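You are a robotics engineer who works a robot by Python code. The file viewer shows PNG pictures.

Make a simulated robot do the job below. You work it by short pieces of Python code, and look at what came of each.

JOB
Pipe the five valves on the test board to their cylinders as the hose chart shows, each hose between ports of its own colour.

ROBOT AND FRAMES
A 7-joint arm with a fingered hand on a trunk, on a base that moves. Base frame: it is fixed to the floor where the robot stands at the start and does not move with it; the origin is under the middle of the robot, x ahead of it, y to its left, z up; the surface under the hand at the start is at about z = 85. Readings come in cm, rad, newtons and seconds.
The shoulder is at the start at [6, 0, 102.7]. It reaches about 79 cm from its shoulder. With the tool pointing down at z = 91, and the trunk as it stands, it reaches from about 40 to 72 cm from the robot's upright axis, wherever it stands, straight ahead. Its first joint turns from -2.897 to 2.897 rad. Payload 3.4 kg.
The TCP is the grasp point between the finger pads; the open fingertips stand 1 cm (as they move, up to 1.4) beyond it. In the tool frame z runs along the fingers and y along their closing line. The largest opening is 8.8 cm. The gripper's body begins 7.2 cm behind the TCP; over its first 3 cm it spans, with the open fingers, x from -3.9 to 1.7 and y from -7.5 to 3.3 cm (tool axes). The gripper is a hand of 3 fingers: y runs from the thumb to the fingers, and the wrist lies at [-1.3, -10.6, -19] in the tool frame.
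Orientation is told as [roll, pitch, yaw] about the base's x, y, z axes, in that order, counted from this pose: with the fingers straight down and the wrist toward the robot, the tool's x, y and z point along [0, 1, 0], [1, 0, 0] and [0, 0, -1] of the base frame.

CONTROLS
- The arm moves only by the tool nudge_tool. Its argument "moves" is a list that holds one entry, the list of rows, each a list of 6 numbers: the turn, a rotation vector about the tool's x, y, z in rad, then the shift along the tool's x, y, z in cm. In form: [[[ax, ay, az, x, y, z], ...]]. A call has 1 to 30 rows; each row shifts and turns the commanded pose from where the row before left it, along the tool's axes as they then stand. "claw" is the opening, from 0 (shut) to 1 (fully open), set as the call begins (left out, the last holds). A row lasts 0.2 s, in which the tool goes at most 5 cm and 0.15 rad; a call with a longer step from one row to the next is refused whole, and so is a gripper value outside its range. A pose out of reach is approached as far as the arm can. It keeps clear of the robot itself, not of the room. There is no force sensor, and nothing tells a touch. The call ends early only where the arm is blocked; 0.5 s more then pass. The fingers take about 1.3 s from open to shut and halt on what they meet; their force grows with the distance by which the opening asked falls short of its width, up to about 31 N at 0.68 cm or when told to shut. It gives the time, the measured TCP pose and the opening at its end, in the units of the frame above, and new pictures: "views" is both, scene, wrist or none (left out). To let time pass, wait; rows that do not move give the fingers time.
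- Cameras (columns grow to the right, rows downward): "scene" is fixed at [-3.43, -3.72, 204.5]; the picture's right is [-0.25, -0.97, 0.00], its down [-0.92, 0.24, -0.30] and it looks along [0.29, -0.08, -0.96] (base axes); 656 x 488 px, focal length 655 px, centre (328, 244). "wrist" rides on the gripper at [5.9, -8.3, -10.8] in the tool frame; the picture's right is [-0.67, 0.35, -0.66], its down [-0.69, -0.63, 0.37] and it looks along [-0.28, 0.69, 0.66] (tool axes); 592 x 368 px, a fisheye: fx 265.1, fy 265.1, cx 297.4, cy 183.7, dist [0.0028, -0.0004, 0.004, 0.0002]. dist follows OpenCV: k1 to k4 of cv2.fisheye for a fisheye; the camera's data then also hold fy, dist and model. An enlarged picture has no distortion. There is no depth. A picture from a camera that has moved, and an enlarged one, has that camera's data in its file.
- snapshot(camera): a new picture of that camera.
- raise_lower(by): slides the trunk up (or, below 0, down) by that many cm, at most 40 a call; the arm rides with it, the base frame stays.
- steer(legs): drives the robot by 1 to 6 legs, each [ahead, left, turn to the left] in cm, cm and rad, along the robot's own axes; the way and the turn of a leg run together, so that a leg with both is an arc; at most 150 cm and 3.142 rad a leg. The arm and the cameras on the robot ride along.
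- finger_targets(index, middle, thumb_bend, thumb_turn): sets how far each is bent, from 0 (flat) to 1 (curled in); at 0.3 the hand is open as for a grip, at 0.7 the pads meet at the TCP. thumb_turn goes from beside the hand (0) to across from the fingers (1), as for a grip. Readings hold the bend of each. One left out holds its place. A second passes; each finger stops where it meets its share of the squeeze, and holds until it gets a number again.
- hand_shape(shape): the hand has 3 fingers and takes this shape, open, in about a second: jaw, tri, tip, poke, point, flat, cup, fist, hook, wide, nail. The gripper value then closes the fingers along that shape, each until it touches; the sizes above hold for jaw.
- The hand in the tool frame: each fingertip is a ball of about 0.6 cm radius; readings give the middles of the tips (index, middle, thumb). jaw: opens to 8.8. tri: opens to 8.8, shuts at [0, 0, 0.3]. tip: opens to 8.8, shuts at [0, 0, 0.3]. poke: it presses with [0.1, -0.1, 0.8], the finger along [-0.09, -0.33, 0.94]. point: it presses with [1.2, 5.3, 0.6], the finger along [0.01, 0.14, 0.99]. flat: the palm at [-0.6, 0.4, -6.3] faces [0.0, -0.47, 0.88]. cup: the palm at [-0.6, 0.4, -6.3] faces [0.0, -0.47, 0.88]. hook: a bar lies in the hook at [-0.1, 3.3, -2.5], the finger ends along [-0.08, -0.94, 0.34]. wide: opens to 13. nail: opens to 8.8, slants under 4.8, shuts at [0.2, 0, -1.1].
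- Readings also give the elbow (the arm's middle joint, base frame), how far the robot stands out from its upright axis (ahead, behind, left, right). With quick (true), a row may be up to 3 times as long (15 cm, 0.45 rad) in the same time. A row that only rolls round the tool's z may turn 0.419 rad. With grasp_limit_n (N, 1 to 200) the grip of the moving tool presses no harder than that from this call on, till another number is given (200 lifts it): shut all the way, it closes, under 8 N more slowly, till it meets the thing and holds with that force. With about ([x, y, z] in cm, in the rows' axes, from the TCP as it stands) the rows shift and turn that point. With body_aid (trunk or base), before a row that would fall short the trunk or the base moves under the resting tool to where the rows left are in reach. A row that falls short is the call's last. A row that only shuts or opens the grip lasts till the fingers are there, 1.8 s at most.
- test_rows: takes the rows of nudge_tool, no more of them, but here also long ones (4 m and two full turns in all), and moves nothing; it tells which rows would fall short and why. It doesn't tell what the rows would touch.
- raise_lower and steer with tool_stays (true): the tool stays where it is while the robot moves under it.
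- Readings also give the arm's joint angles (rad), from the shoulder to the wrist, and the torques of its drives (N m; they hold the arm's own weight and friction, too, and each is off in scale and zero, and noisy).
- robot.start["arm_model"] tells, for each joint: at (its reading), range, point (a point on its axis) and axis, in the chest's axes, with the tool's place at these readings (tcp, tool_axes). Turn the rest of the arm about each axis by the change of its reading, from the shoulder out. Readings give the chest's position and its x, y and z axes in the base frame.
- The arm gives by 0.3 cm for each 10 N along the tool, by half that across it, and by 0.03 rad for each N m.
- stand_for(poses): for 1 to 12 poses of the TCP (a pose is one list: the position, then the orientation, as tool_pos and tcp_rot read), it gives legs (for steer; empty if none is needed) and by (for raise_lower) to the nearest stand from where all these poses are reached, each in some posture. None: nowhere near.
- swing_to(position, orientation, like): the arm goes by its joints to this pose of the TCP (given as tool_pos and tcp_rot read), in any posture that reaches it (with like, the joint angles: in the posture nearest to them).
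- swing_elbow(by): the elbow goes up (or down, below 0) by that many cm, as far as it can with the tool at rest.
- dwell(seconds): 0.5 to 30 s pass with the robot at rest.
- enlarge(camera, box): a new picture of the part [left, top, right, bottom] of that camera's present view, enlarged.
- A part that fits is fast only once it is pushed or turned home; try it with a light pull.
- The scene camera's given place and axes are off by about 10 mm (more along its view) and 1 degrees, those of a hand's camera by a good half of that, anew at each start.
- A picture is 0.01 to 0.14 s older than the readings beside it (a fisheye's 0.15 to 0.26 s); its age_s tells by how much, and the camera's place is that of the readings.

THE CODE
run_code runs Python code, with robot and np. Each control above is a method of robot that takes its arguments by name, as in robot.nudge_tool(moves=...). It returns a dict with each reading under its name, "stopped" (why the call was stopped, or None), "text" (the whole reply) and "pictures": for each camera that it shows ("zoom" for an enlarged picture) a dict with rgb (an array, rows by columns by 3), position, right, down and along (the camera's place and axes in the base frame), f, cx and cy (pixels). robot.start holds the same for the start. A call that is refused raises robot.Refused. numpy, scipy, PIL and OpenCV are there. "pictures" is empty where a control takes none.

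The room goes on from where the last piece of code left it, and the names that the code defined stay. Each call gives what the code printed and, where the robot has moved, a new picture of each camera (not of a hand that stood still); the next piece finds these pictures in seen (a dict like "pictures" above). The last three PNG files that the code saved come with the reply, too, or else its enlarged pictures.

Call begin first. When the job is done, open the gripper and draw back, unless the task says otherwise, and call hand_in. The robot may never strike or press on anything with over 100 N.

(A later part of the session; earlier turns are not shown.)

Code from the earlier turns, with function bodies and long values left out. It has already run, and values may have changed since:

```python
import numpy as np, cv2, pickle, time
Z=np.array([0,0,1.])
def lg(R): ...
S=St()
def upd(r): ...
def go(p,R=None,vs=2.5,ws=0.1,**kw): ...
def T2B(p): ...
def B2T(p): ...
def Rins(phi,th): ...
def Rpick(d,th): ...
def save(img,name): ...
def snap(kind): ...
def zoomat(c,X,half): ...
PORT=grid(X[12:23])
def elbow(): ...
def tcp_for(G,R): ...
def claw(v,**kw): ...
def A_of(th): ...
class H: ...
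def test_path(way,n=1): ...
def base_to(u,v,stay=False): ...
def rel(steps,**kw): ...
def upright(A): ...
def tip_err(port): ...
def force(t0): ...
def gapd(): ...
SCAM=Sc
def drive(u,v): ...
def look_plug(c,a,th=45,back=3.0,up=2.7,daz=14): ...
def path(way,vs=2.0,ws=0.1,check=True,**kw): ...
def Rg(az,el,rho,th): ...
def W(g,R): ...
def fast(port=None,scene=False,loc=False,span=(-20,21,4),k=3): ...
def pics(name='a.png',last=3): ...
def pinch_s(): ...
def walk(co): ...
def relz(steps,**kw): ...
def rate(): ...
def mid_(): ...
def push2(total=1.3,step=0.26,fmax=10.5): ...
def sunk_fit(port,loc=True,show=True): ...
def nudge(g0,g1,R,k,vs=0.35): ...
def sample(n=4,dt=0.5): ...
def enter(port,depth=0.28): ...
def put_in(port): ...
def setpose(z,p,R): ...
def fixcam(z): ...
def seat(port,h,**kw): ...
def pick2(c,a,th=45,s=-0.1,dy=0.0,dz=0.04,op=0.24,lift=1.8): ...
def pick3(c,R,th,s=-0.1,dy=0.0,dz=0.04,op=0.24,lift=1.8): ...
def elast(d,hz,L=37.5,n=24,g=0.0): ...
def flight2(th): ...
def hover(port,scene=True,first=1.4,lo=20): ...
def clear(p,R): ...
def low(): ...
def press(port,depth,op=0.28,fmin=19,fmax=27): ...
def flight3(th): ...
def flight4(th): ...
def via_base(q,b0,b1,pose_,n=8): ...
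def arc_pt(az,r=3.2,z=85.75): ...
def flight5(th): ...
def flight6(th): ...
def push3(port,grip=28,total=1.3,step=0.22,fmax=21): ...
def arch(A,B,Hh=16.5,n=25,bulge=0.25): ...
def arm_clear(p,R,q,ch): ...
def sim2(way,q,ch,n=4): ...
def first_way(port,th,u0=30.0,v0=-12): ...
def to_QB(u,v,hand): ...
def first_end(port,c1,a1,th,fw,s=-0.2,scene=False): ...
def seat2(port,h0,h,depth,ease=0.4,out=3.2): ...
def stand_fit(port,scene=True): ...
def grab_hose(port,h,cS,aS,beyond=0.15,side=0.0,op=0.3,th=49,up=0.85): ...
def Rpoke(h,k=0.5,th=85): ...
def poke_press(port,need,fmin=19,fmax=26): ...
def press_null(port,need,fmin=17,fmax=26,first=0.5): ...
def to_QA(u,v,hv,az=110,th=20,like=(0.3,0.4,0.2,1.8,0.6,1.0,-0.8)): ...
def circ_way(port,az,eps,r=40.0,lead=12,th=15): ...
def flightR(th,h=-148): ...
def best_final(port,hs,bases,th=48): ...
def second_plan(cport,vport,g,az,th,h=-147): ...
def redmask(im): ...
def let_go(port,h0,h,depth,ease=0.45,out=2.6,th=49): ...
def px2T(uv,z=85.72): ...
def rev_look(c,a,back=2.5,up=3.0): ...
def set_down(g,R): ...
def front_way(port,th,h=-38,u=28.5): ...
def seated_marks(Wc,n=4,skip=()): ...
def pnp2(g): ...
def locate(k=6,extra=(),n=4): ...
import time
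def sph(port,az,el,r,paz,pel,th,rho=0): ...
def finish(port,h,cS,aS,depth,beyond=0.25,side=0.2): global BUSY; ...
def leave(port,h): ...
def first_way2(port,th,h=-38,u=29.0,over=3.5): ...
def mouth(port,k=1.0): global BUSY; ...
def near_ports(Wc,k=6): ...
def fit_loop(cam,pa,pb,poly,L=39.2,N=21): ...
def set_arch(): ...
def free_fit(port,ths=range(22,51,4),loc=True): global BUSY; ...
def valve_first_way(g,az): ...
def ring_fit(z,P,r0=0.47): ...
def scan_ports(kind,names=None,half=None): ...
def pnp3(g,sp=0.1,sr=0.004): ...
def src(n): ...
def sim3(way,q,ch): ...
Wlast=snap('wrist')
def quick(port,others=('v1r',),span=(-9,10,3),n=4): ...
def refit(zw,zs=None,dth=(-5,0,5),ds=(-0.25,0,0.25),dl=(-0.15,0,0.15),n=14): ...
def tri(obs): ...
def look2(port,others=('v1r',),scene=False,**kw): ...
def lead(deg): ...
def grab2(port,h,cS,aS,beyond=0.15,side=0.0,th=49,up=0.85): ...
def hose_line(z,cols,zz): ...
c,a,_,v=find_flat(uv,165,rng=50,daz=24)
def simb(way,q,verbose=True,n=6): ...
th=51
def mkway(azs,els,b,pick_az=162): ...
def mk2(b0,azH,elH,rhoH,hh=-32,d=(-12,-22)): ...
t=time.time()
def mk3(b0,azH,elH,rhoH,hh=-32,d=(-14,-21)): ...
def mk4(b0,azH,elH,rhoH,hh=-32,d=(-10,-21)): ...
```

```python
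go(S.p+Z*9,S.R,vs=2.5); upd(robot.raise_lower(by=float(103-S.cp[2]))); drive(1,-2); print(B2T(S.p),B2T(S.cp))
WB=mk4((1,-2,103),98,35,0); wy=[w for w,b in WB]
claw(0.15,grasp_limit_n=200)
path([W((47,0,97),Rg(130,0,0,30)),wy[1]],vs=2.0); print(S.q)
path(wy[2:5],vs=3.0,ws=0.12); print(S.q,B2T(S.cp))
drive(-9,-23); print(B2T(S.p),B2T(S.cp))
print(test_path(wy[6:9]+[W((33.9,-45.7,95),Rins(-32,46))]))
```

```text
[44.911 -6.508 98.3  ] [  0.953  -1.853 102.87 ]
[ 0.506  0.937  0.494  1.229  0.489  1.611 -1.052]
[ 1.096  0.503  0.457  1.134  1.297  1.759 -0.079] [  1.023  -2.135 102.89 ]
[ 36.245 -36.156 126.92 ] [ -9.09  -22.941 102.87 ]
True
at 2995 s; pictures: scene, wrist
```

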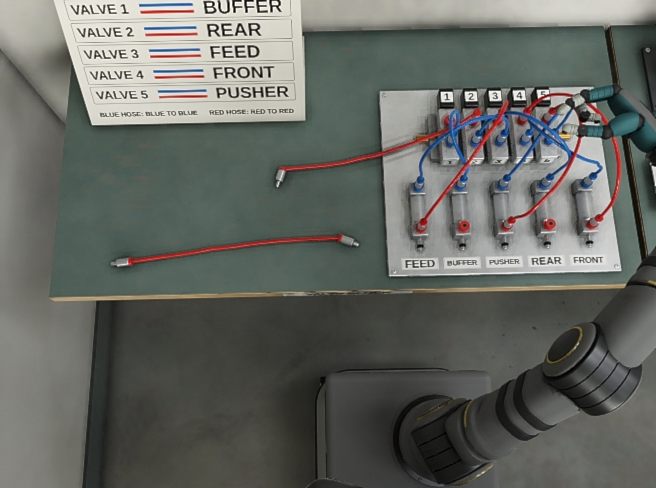

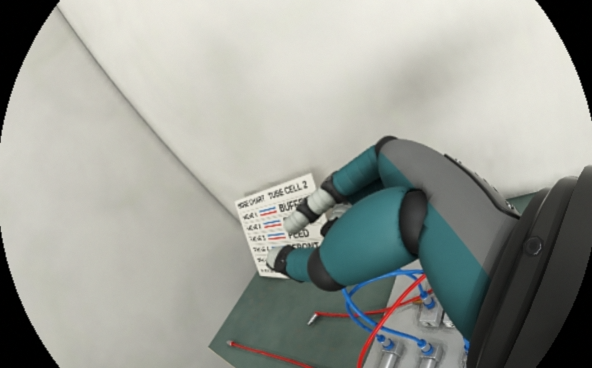

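```python
port='c4r'; hh=-32
for w_ in wy[6:9]:
    path([w_],vs=2.5,ws=0.13); print(S.q)
path([W((33.9,-45.7,94.6),Rins(hh,46))],vs=1.2); print(S.q,elbow())
H.good=(np.zeros(3),np.eye(3)); locate(k=6,extra=['c4r']); print(B2T(H.p-S.p),lg(H.R@S.R.T))
Wc=snap('wrist'); GOOD4=(H.p-(S.p+Wc['p'])/2,H.R@S.R.T); print(B2T(GOOD4[0]))
save(zoomat(SCAM,T2B([38,-43,98]),70)['rgb'],'a.png')
```

```text
[ 1.082  0.618  0.351  0.887  0.885  1.998 -0.522]
[ 1.122  0.283  0.321  1.426  0.571  1.566 -1.456]
[ 1.189  0.089  0.342  1.93   0.805  1.045 -2.283]
[ 2.114  0.737  1.459  2.155  0.298  0.422 -2.417] [ -9.501 -39.881 121.91 ]
  pnp c4r:0.2 c2r:0.3 c5r:0.4 c3r:1.2 true-read [ 0.02 -0.13  0.29]
[ 0.023 -0.132  0.294] [ 0.006 -0.004 -0.004]
[-0.057 -0.081  0.259]
at 3003 s; pictures: scene, wrist, a.png
```

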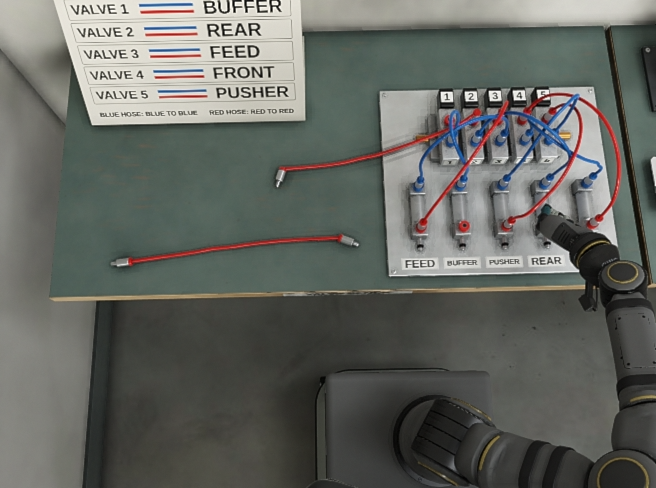

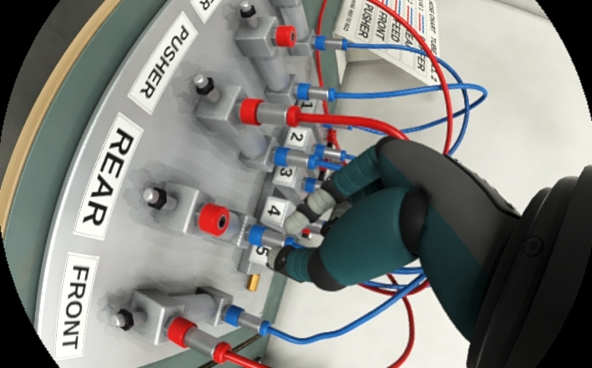

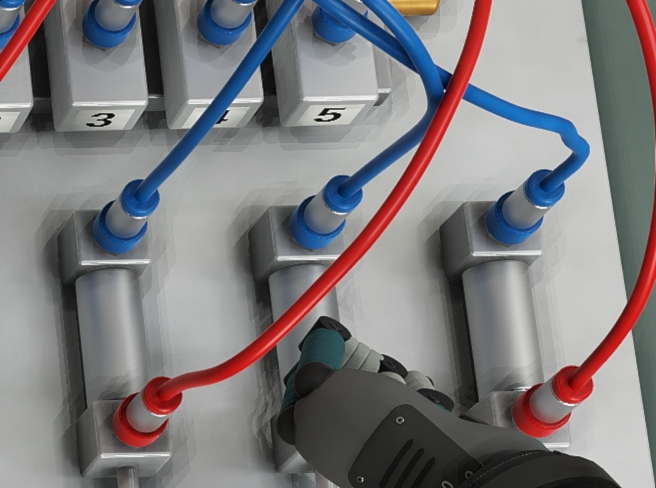

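```python
b0=(1,-2,103); b1=(-9,-18,103); RH=Rg(98,35,0,th)
up_way=[W((46.3,3,93),Rg(156,0,0,th)),W((47,1,105),Rg(136,10,0,th)),W((47,-6,119),Rg(112,25,0,th)),W((46.5,-15,127),RH)]
dn_way=[W((29.5,-33.5,119.5),Rg(108,8,0,th)),W((27,-35.5,110),Rg(124,-30,0,th)),W((28.5,-41,104),Rg(138,-62,0,th)),W((31.8,-45,99),Rg(146,-82,0,th))]
print(simb([(W((36.5,-31,127),RH),b1)]+[(w,b1) for w in dn_way]+[(W((33.9,-45.7,94),Rins(-32,46)),b1)],[1.096,0.503,0.457,1.134,1.297,1.759,-0.079]))
path([dn_way[3],W((27.5,-45,106),Rg(138,-62,0,th))],vs=1.5); drive(-9,-18); print(B2T(S.p),S.q)
for w_ in dn_way[1::-1]+[W((36.5,-31,127),RH)]:
    path([w_],vs=2.5,ws=0.13); print(S.q)
print(test_path(dn_way+[W((33.9,-45.7,94),Rins(-32,46))]))
```

```text
[ 36.5 -31.  127. ] (-9, -18, 103) q [ 1.21  0.54  0.64  1.13  1.2   1.71 -0.06] err 0.00 step 0.03 fore 9.0 hand 9.0 chart 9.0 L 36.1
[ 29.5 -33.5 119.5] (-9, -18, 103) q [ 1.41  0.5   0.77  1.18  0.79  1.85 -0.46] err 0.00 step 0.08 fore 9.0 hand 9.0 chart 9.0 L 34.6
[ 27.  -35.5 110. ] (-9, -18, 103) q [ 1.6   0.28  0.89  1.5   0.5   1.61 -1.2 ] err 0.00 step 0.14 fore 9.0 hand 9.0 chart 9.0 L 31.2
[ 28.5 -41.  104. ] (-9, -18, 103) q [ 1.72  0.16  0.88  1.75  0.57  1.25 -1.93] err 0.00 step 0.13 fore 9.0 hand 5.7 chart 9.0 L 28.6
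[ 31.8 -45.   99. ] (-9, -18, 103) q [ 1.75  0.3   0.9   1.86  0.69  0.95 -2.44] err 0.00 step 0.09 fore 9.0 hand 1.8 chart 9.0 L 25.9
[ 33.9 -45.7  94. ] (-9, -18, 103) q [ 1.93  0.59  1.13  2.    0.67  0.61 -2.77] err 0.01 step 0.08 fore 9.0 hand 1.3 chart 9.0 L 23.9
(np.float64(0.006978591837836358), np.float64(0.16070459983629926), 9, array([ 1.934,  0.588,  1.132,  1.998,  0.674,  0.607, -2.773]))
[ 27.558 -40.37  106.39 ] [ 2.218  0.314  1.517  1.747  0.354  1.223 -1.742]
[ 1.806  0.405  1.239  1.508  0.342  1.545 -1.084]
[ 1.545  0.628  1.103  1.164  0.597  1.773 -0.344]
[1.436 0.695 1.124 1.138 0.895 1.552 0.031]
True
at 3012 s; pictures: scene, wrist
```

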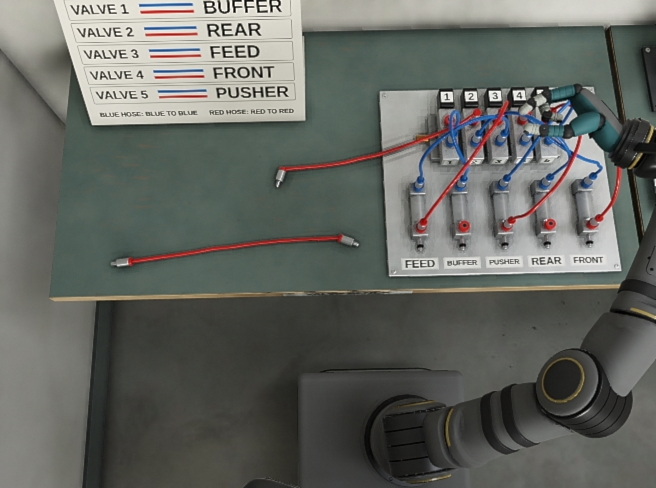

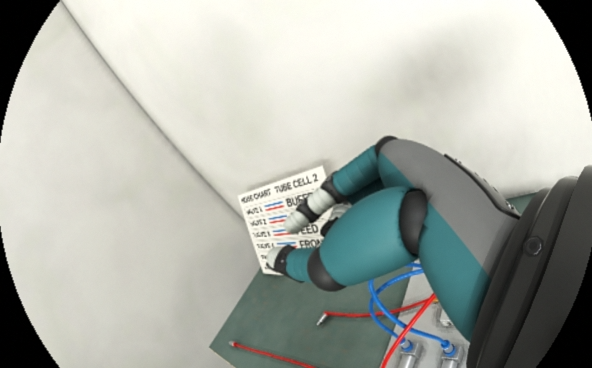

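```python
drive(1,-2); claw(0.24,grasp_limit_n=200)
Rp=Rpick(a,th)
sim2([(S.p,S.R)]+up_way[2::-1]+[(tcp_for(c+Z*2.7-3*a,Rp),Rp),(tcp_for(c,Rp),Rp)],S.q,(S.cp,None))
upd(robot.swing_elbow(by=8)); print(S.q,elbow())
sim2([(S.p,S.R)]+up_way[2::-1]+[(tcp_for(c+Z*2.7-3*a,Rp),Rp),(tcp_for(c,Rp),Rp)],S.q,(S.cp,None))
```

```text
[ 46.7 -15.1 126.9] q [1.46 0.72 1.17 1.14 0.86 1.53 0.04] err 0.00 fore 9.0 hand 9.0 chart 9.0
[ 47.1  -6.3 119. ] q [ 1.35  0.73  1.22  1.35  0.7   1.49 -0.19] err 0.00 fore 8.2 hand 7.5 chart 9.0
[ 47.2   0.8 105.1] q [ 1.02  0.93  1.13  1.34  0.34  1.49 -0.51] err 0.00 fore 3.0 hand 3.9 chart 8.1
[46.5  2.9 93.1] q [ 0.78  1.14  1.02  1.25  0.07  1.53 -0.81] err 0.00 fore 3.1 hand 5.8 chart 4.9
[49.2  2.5 88.6] q [ 0.57  1.34  0.94  0.88 -0.    1.7  -0.9 ] err 0.00 fore 3.5 hand 9.0 chart 1.1
[46.4  3.4 85.9] q [ 0.66  1.29  0.91  1.14  0.01  1.55 -0.95] err 0.00 fore 3.5 hand 9.0 chart 2.2
[ 1.023  0.483  0.339  1.141  1.354  1.787 -0.087] [ 16.012 -13.986 124.52 ]
[ 46.7 -15.  126.9] q [ 1.11  0.5   0.48  1.14  1.29  1.75 -0.08] err 0.00 fore 9.0 hand 9.0 chart 9.0
[ 47.1  -6.3 119. ] q [ 1.05  0.49  0.63  1.35  1.06  1.68 -0.35] err 0.00 fore 8.4 hand 7.5 chart 9.0
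[ 47.2   0.8 105.1] q [ 0.82  0.74  0.71  1.35  0.65  1.59 -0.7 ] err 0.00 fore 3.7 hand 3.9 chart 8.1
[46.5  2.9 93.1] q [ 0.64  0.99  0.71  1.25  0.34  1.56 -0.97] err 0.00 fore 4.4 hand 5.8 chart 4.9
[49.2  2.5 88.6] q [ 0.48  1.25  0.68  0.89  0.22  1.71 -1.  ] err 0.00 fore 5.1 hand 9.0 chart 1.1
[46.4  3.4 85.9] q [ 0.56  1.2   0.7   1.14  0.2   1.56 -1.06] err 0.00 fore 4.6 hand 9.0 chart 2.2
at 3016 s; pictures: scene, wrist
```

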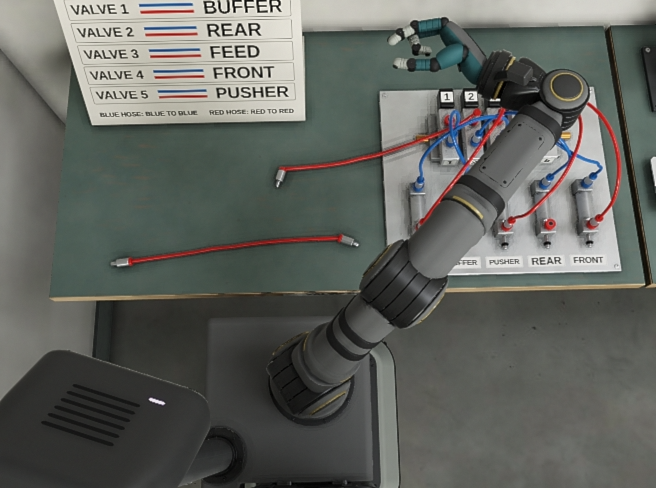

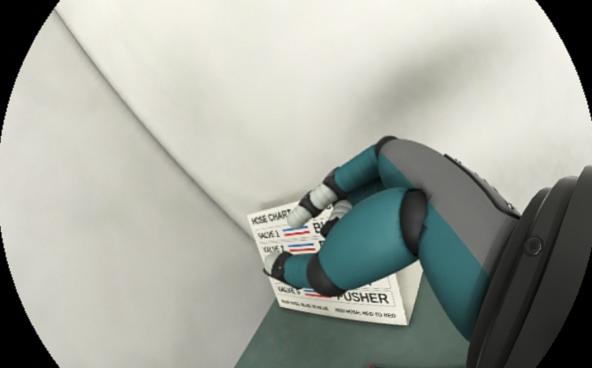

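```python
path(up_way[2::-1],vs=2.5,ws=0.12)
H.col='r'; c,a,v=look_plug(c,a,th=th,back=1.8,up=3.2); save(H.look,'a.png'); print(S.q)
```

```text
wrist fit [46.386  3.35  85.72 ] az 162.1 score 0.75 shift [ 0.239 -0.109  0.   ]
[ 0.384  1.108  0.386  1.018  0.478  1.705 -1.134]
at 3021 s; pictures: scene, wrist, a.png
```

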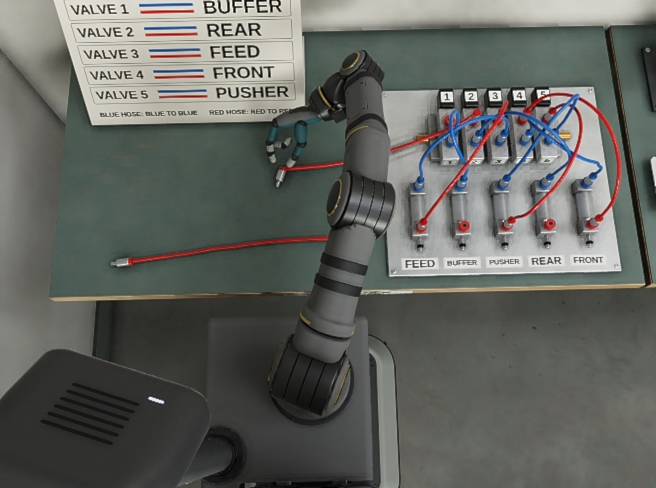

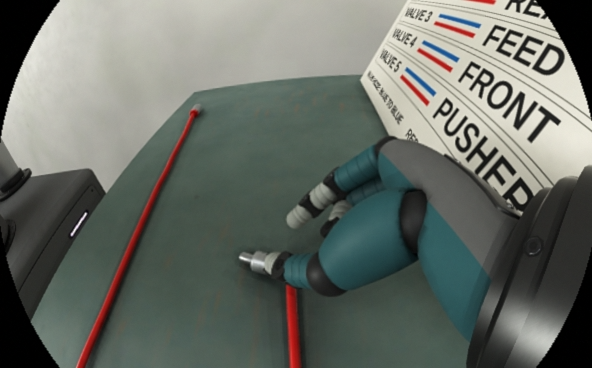

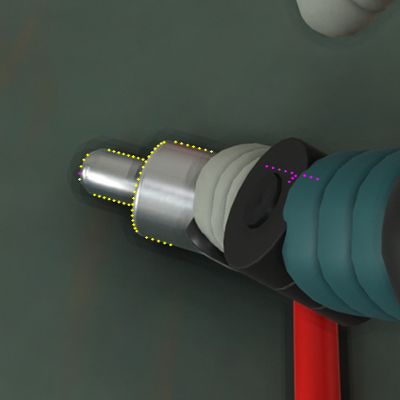

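```python
ok=pick2(c,a,th=th,s=-0.15,dz=-0.08)
if ok:
    H.col='r'; fast(span=(-12,13,3)); pinch_s(); pics(last=1)
```

```text
pick err [-0.16  0.12 -0.02] tip gaps 2.59 2.26 2.15 mid [ 0.015 -0.12   0.28 ]
t3027 score 0.83/0.00 th 50.4 ay 0.02 c [ 0.15  -0.115  0.302] dtip -0.00 axis [-0.944  0.329  0.008]
pinch at s -0.12, plug outward by -0.10, gap 2.15
at 3027 s; pictures: scene, wrist, a.png
```

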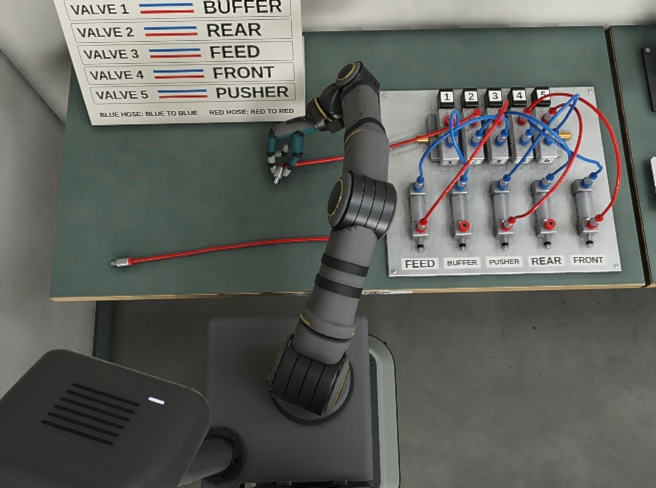

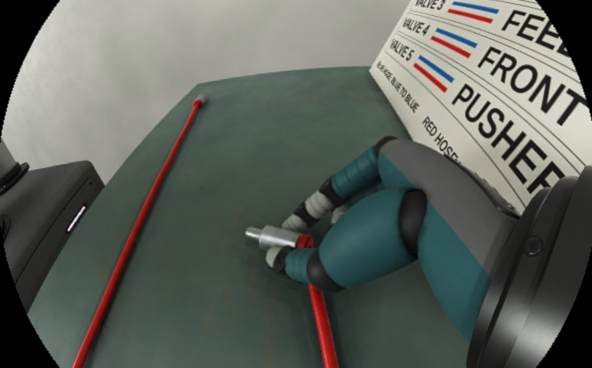

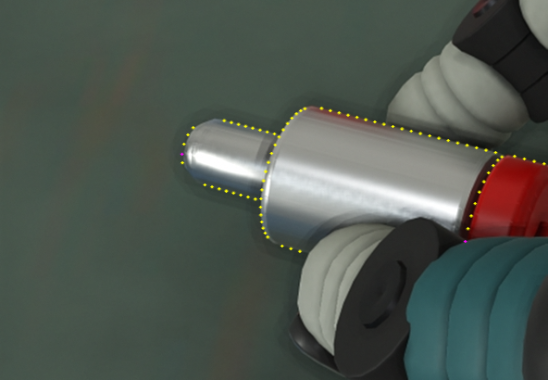

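```python
up2=[W((46.8,3.3,94),Rg(148,0,0,th)),W((49.5,2.3,106),Rg(128,12,0,th)),W((50.5,-5,120.5),Rg(110,28,0,th)),W((49.5,-16,128.3),RH)]
print(simb([((S.p,S.R),b0)]+[(w,b0) for w in up2],S.q))
path(up2,vs=2.5,ws=0.11); print(gapd(),mid_(),S.q)
```

```text
[46.4  3.5 87.4] (1, -2, 103) q [ 0.44  1.1   0.46  1.12  0.42  1.62 -1.14] err 0.00 step 0.01 fore 6.4 hand 9.0 chart 2.3 L 37.7
[46.8  3.3 94. ] (1, -2, 103) q [ 0.61  0.87  0.56  1.34  0.53  1.49 -1.  ] err 0.00 step 0.04 fore 5.5 hand 9.0 chart 5.5 L 36.4
[ 49.5   2.3 106. ] (1, -2, 103) q [ 0.79  0.71  0.67  1.35  0.76  1.49 -0.63] err 0.00 step 0.06 fore 4.8 hand 5.5 chart 6.3 L 36.4
[ 50.5  -5.  120.5] (1, -2, 103) q [ 1.05  0.63  0.8   1.21  0.98  1.56 -0.21] err 0.00 step 0.08 fore 4.6 hand 4.9 chart 9.0 L 37.1
[ 49.5 -16.  128.3] (1, -2, 103) q [1.17 0.76 0.86 0.83 0.97 1.64 0.12] err 0.00 step 0.09 fore 9.0 hand 9.0 chart 9.0 L 36.8
(np.float64(0.001133203255442836), np.float64(0.3719157374564579), np.float64(4.5500053276146755), array([1.165, 0.756, 0.861, 0.828, 0.969, 1.635, 0.118]))
2.2503777460684242 [ 0.125 -0.19   0.355] [0.96  0.679 0.391 0.805 1.29  1.765 0.07 ]
at 3031 s; pictures: scene, wrist
```

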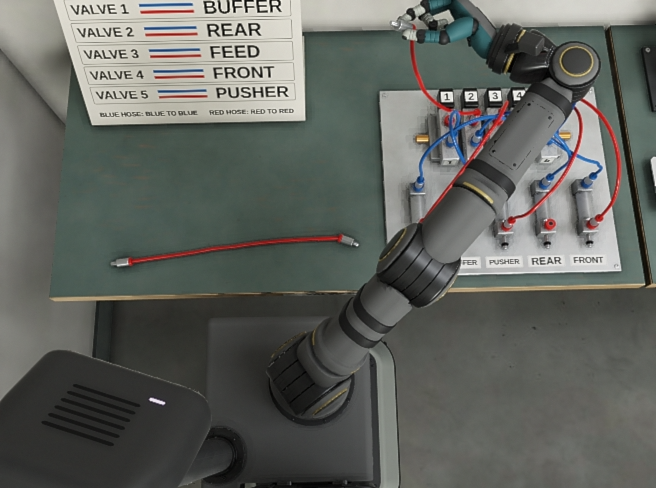

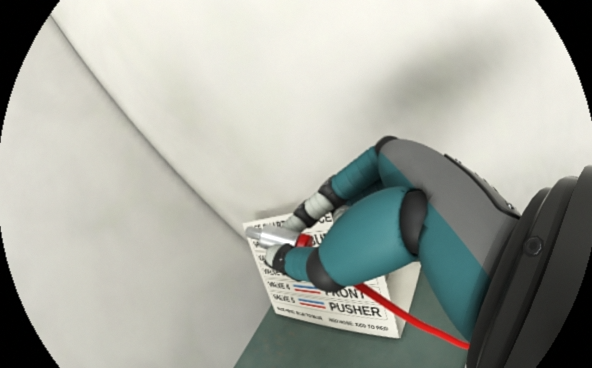

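```python
RH2=Rg(98,50,0,th)
path([W((49.5,-17,129.6),RH2)],vs=2.0,check=False)
drive(1,-17.5)
way=[W((48.5,-33,133.6),RH2)]
path(way,vs=2.0); print(gapd(),mid_(),S.q,B2T(S.p))
save(zoomat(SCAM,T2B([50,-33,108]),90)['rgb'],'a.png')
```

```text
2.1656407827707715 [ 0.18 -0.15  0.32] [1.021 0.679 0.463 0.817 1.464 1.728 0.269] [ 48.545 -33.224 133.36 ]
at 3036 s; pictures: scene, wrist, a.png
```

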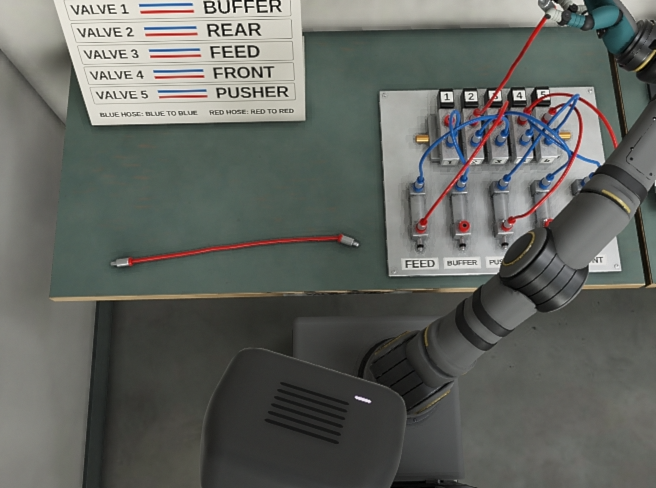

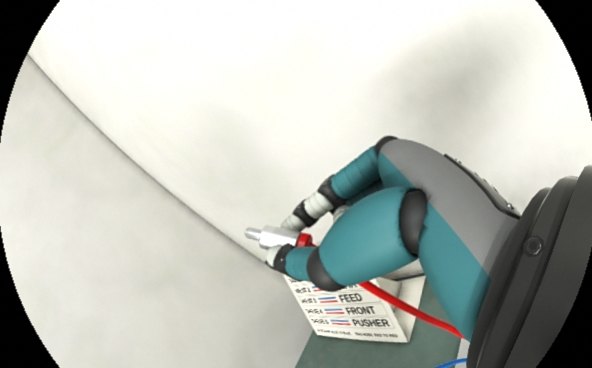

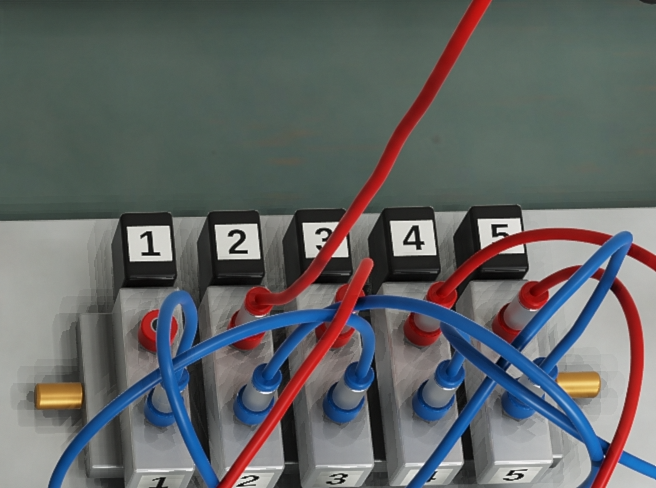

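```python
path([W((43,-33,132),Rg(100,46,0,th)),W((36.5,-32.5,128.5),Rg(102,38,0,th))],vs=2.0)
base_to(-9,-18,stay=True); print(gapd(),mid_(),S.q,B2T(S.p),B2T(S.cp))
path([W((29,-33,121.5),Rg(108,10,0,th))],vs=2.0); print(gapd(),mid_(),S.q)
save(zoomat(SCAM,T2B([45,-35,105]),90)['rgb'],'a.png')
```

```text
2.1467650080993956 [ 0.115 -0.11   0.275] [1.086 0.658 0.543 0.899 1.251 1.813 0.072] [ 36.443 -32.783 128.6  ] [ -9.064 -18.122 103.06 ]
2.1080796948882172 [ 0.1  -0.13  0.28] [ 1.204  0.431  0.459  1.152  0.965  1.95  -0.456]
at 3043 s; pictures: scene, wrist, a.png
```

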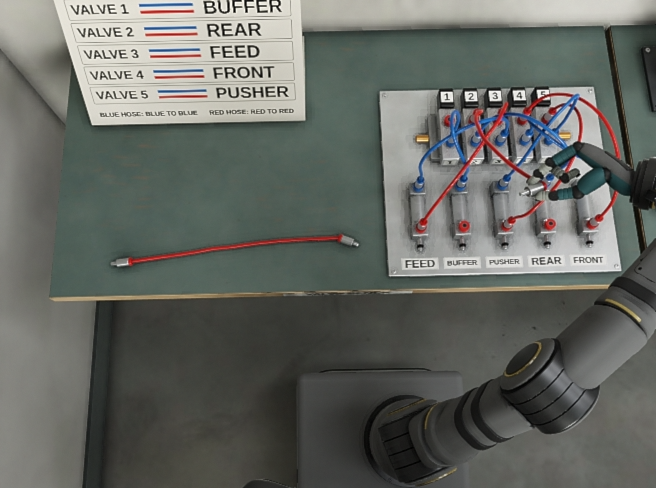

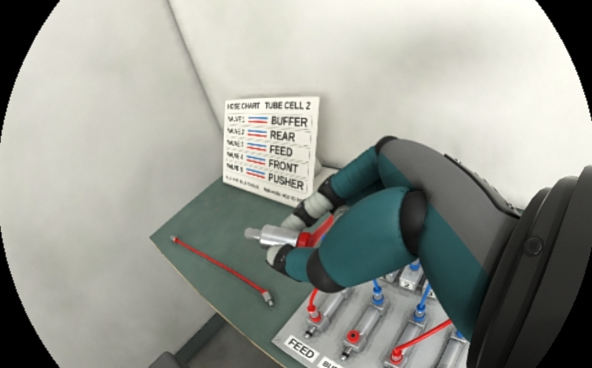

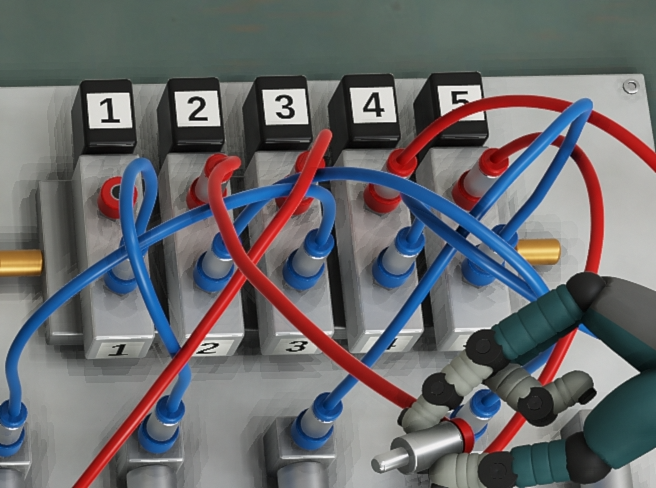

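```python
path(dn_way[1:3],vs=2.0,ws=0.11); print(gapd(),mid_(),S.q)
save(zoomat(SCAM,T2B([42,-38,102]),90)['rgb'],'a.png')
```

```text
2.1019276866724033 [-0.01  -0.27   0.325] [ 1.286  0.117  0.41   1.749  0.654  1.279 -1.983]
at 3046 s; pictures: scene, wrist, a.png
```

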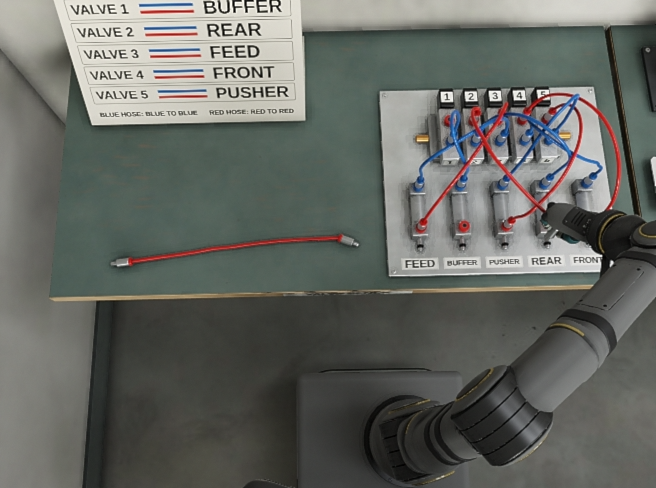

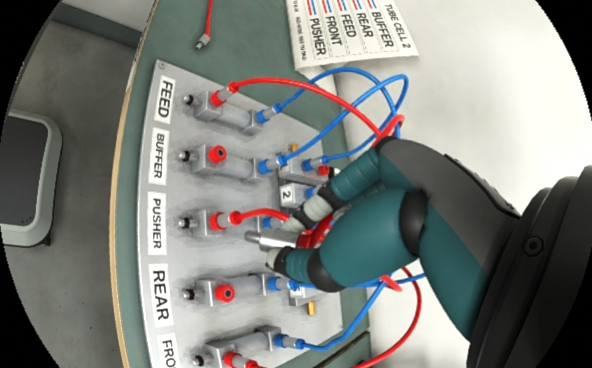

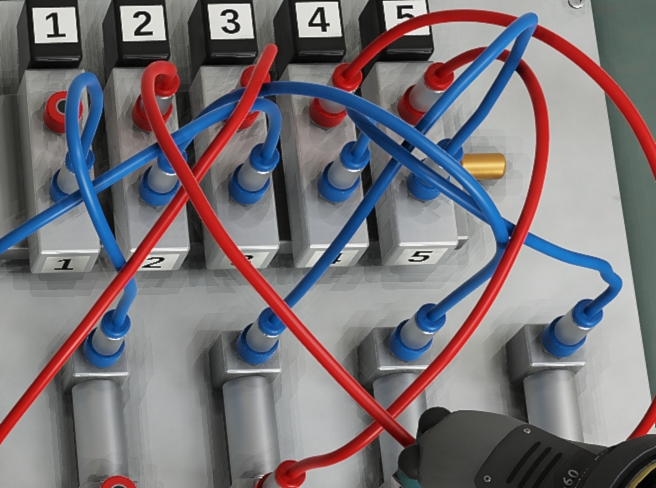

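```python
port='c4r'; BUSY={port}; H.good=GOOD4; H.log=[]
path([dn_way[3],W((33.7,-45.7,95.4),Rins(-32,52))],vs=1.2,ws=0.1); print(gapd(),mid_(),S.q)
H.c=mid_()+0.12*A_of(55); H.a=A_of(55)
quick(port,others=('c2r',),span=(-16,17,4)); pics(last=1)
save(zoomat(SCAM,T2B([42,-38,100]),90)['rgb'],'b.png')
```

```text
2.1019276866724033 [-0.01  -0.27   0.325] [ 1.337  0.319  0.445  1.908  0.963  0.895 -2.791]
t3049 score 0.69/0.00 th 50.4 ay -0.04 c [ 0.163 -0.23   0.274] dtip -0.00 axis [-0.049 -0.012 -0.999] tip-port [-0.436 -0.196  2.573]
   rings ['c4r', 'c2r'] [0.2 0.3] true-read [0.08 0.09 0.06] gap 2.10 real 2.1+0.3 s
pinch at s -0.07, plug outward by -0.17, gap 2.10
at 3049 s; pictures: scene, wrist, a.png, b.png
```

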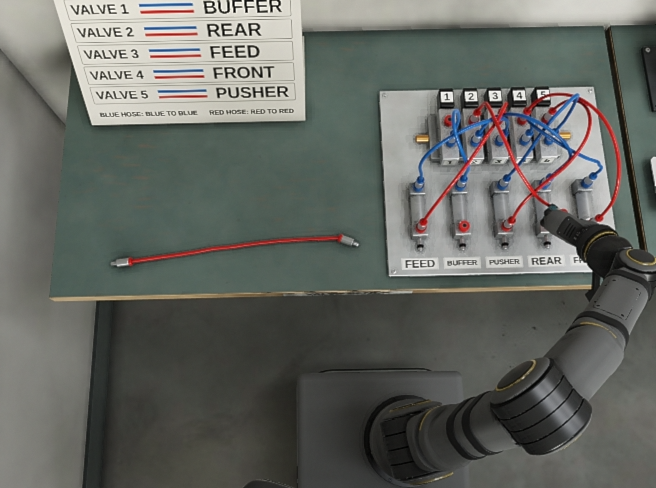

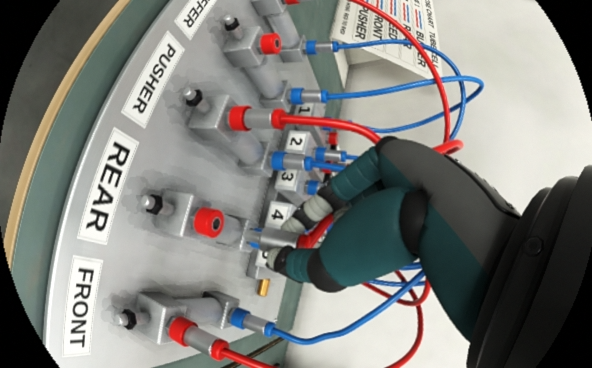

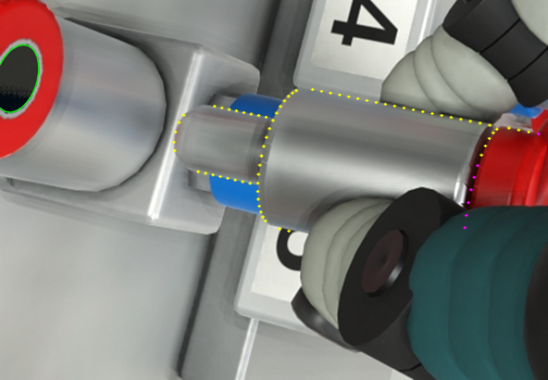

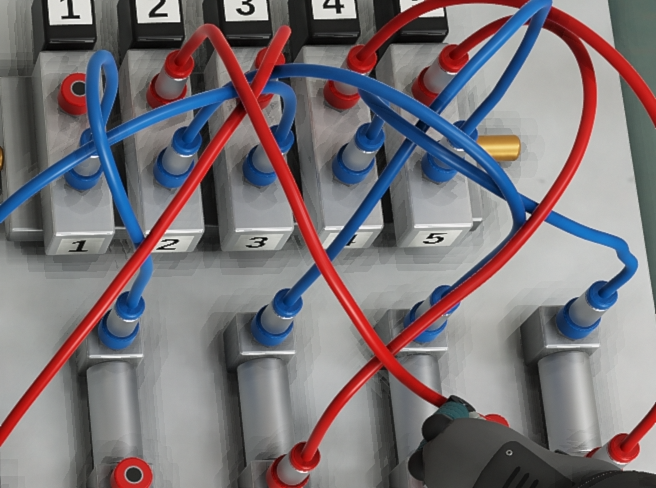

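```python
relz([(Z*0.55-tip_err(port),upright(H.A),0.6)],ws=0.08); print(S.q,elbow())
look2(port,others=('c2r',),dth=(-3,0,3),ds=(0,),dl=(-0.12,0,0.12),n=10); pics(last=1); print(H.log,S.tips)
```

```text
[ 1.361  0.375  0.464  1.943  1.052  0.862 -2.927] [  0.987 -29.962 125.99 ]
t3050 score 0.68/0.00 th 50.7 ay -0.04 c [ 0.161 -0.223  0.286] dtip 0.00 axis [ 0.012 -0.005 -1.   ] tip-port [0.141 0.004 0.577]
pinch at s -0.08, plug outward by -0.16, gap 2.10
   rings ['c4r', 'c2r'] [0.1 0.1] true-read [0.1  0.02 0.21] gap 2.10
[(3048.8, 50.4), (3050.1, 50.7)] [[-0.01  0.78  0.37]
 [-0.71 -0.15 -5.01]
 [-0.01 -1.32  0.28]]
at 3050 s; pictures: scene, wrist, a.png
```

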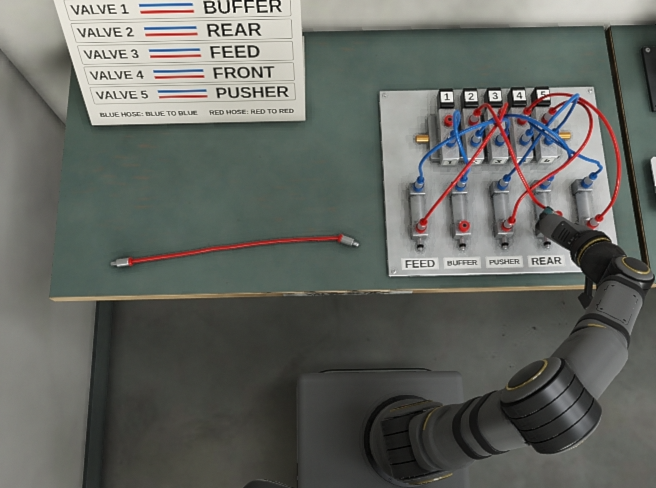

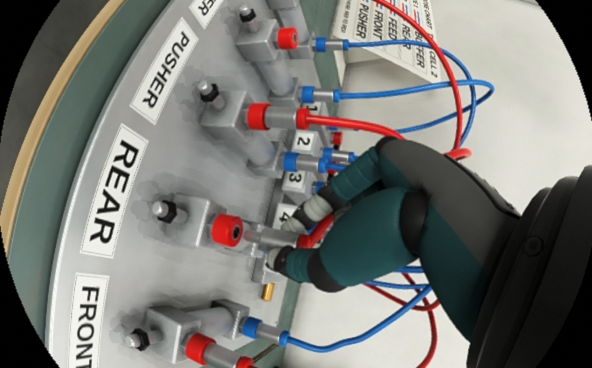

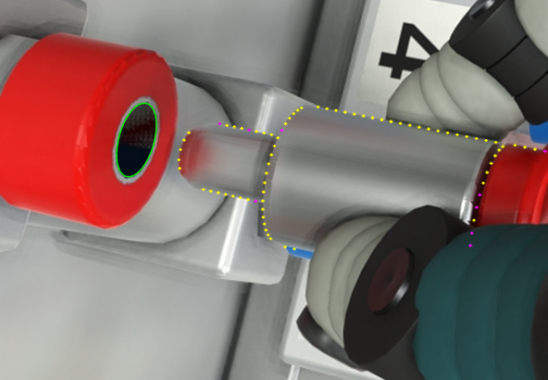

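```python
upd(robot.swing_elbow(by=-4)); print(S.q,elbow())
look2(port,others=('c2r',),dth=(-2,0,2),ds=(0,),dl=(-0.12,0,0.12),n=10)
if H.v>0.55:
    relz([(Z*0.38-tip_err(port),upright(H.A)*0,0.3)])
    look2(port,others=('c2r',),dth=(-2,0,2),ds=(0,),dl=(-0.12,0,0.12),n=14)
pics(last=2); print(H.log,S.q)
```

```text
[ 1.913  0.682  1.168  1.943  0.468  0.614 -2.552] [ -5.995 -35.717 122.55 ]
t3051 score 0.68/0.00 th 50.0 ay -0.04 c [ 0.186 -0.22   0.297] dtip -0.00 axis [-0.005 -0.008 -1.   ] tip-port [ 0.06  -0.075  0.478]
pinch at s -0.10, plug outward by -0.17, gap 2.10
   rings ['c4r', 'c2r'] [0.1 0.1] true-read [ 0.06 -0.04  0.17] gap 2.10
t3052 score 0.71/0.00 th 49.8 ay -0.05 c [ 0.18  -0.211  0.313] dtip -0.00 axis [-0.013 -0.008 -1.   ] tip-port [ 0.02  -0.069  0.452]
pinch at s -0.11, plug outward by -0.15, gap 2.10
   rings ['c4r', 'c2r'] [0.1 0.1] true-read [ 0.04 -0.02  0.05] gap 2.10
[(3048.8, 50.4), (3050.1, 50.7), (3051.4, 50.0), (3052.0, 49.8)] [ 1.918  0.681  1.171  1.948  0.469  0.614 -2.553]
at 3052 s; pictures: scene, wrist, a.png
```

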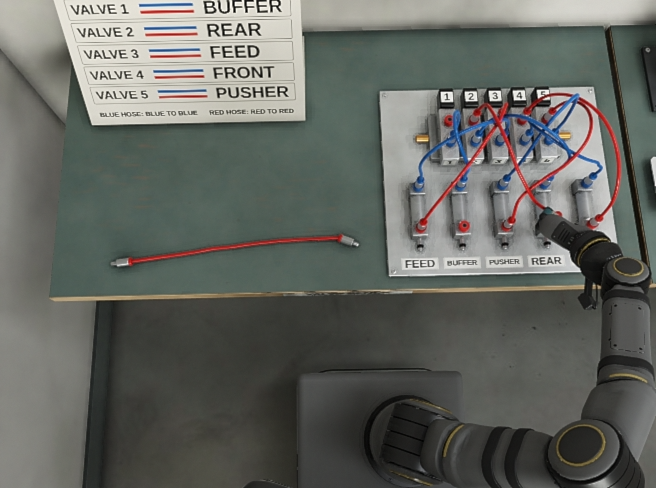

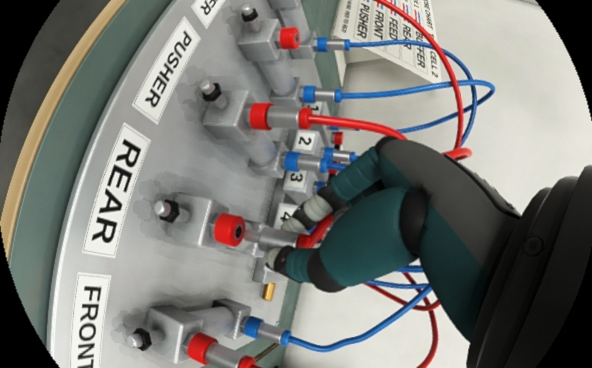

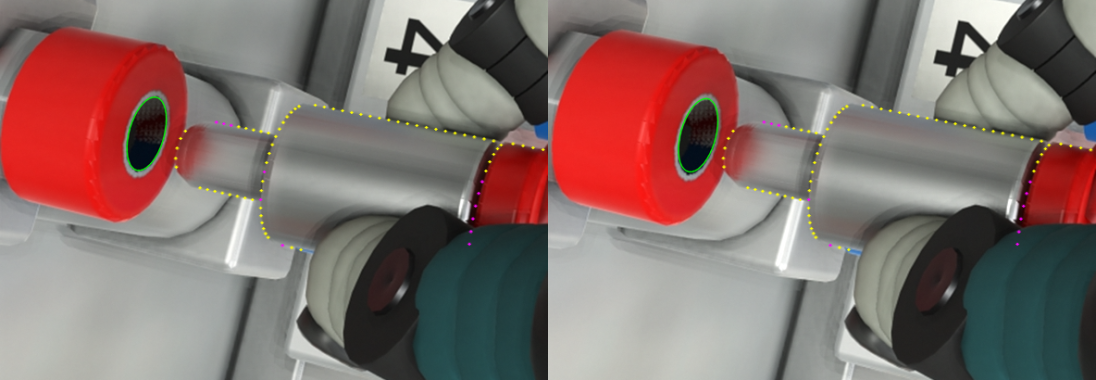

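```python
F=enter(port,0.3)
save(zoomat(setpose(Wlast,S.p,S.R),PORT[port]+Z*1.0,36)['rgb'],'a.png'); print(S.tips)
```

```text
entered, force [ 2.3 -0.5 -2.9]
[[ 0.11  0.74  0.44]
 [-0.71 -0.24 -4.88]
 [-0.08 -1.3   0.33]]
at 3054 s; pictures: scene, wrist, a.png
```

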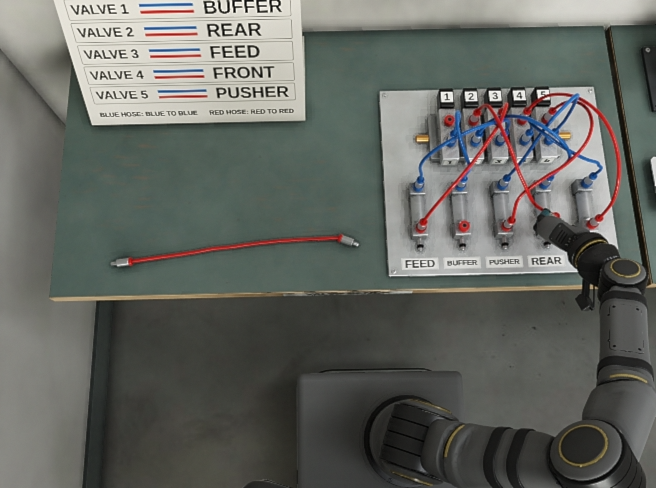

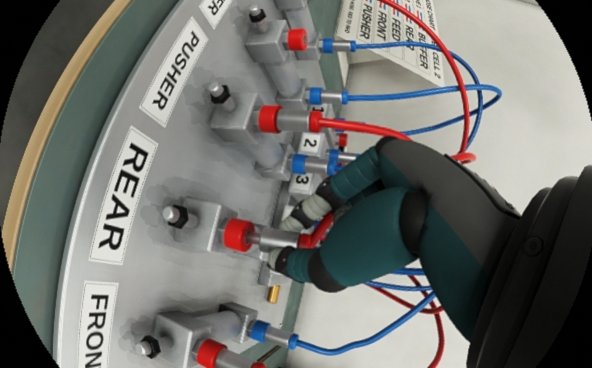

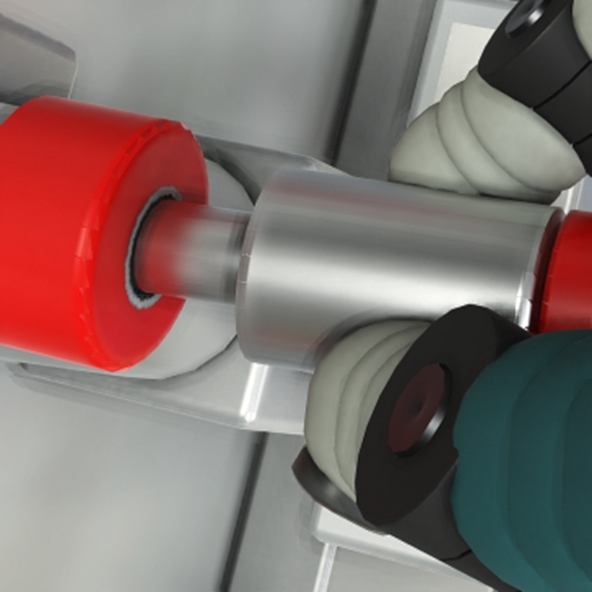

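```python
sunk_fit(port); e=tip_err(port)
if H.v>0.5 and -e[2]>0.1 and np.linalg.norm(e[:2])<0.14:
    push2(total=1.56,fmax=11.5); sunk_fit(port)
pics(last=2); print(S.tips,S.q)
```

```text
pnp c3r:0.1 c5b:0.1 true-read [0.36 0.02 0.17]
sunk: score 0.57 depth 0.26 tilt [-0.08 -0.05 -1.  ] tip [-0.02 -0.   -0.26] pinch-port [ 0.18 -0.03  2.06]
pinch at s -0.06, plug outward by -0.10, gap 2.05
push -0.02/7/0.05 0.15/8/0.11 0.31/13/0.13
  pnp c3r:0.0 c5b:0.1 true-read [0.27 0.06 0.  ]
sunk: score 0.55 depth 0.42 tilt [-0.06 -0.15 -0.99] tip [-0.03 -0.03 -0.42] pinch-port [0.07 0.24 1.77]
pinch at s 0.05, plug outward by -0.01, gap 2.09
[[ 0.17  0.87  0.41]
 [-0.71 -0.24 -4.88]
 [-0.44 -1.11  0.13]] [ 1.916  0.712  1.162  1.967  0.463  0.586 -2.581]
at 3056 s; pictures: scene, wrist, a.png
```

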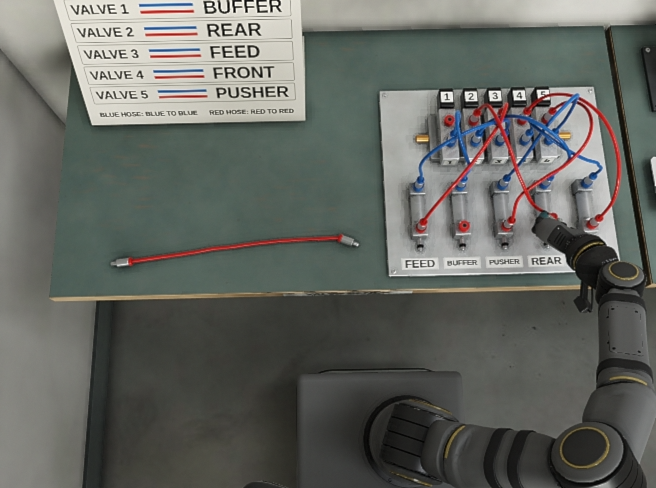

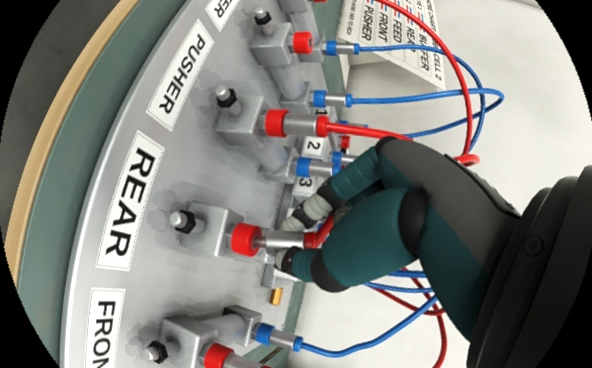

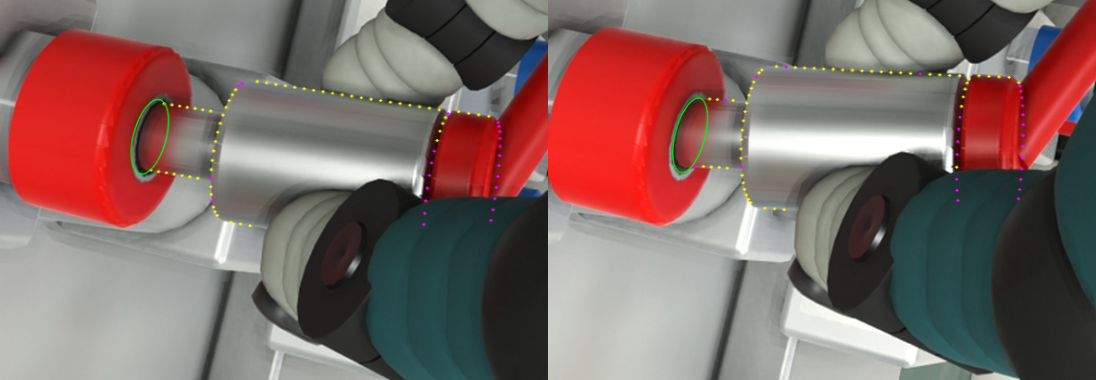

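```python
rel([(Z*0.15+T2B([-0.1,-0.3,0]),np.zeros(3),0.2)]); print(force(H.t0))
sunk_fit(port); pics(last=1); print(S.tips,S.q)
```

```text
[ 0.445 -4.821 -8.174]
  pnp c3r:0.0 c5b:0.0 true-read [ 0.25 -0.09  0.04]
sunk: score 0.58 depth 0.54 tilt [-0.07 -0.11 -0.99] tip [-0.04 -0.05 -0.54] pinch-port [0.12 0.1  1.68]
pinch at s 0.03, plug outward by -0.04, gap 2.12
[[ 0.13  0.98  0.46]
 [-0.71 -0.13 -4.88]
 [-0.35 -1.08  0.32]] [ 1.915  0.716  1.157  1.958  0.459  0.597 -2.58 ]
at 3057 s; pictures: scene, wrist, a.png
```

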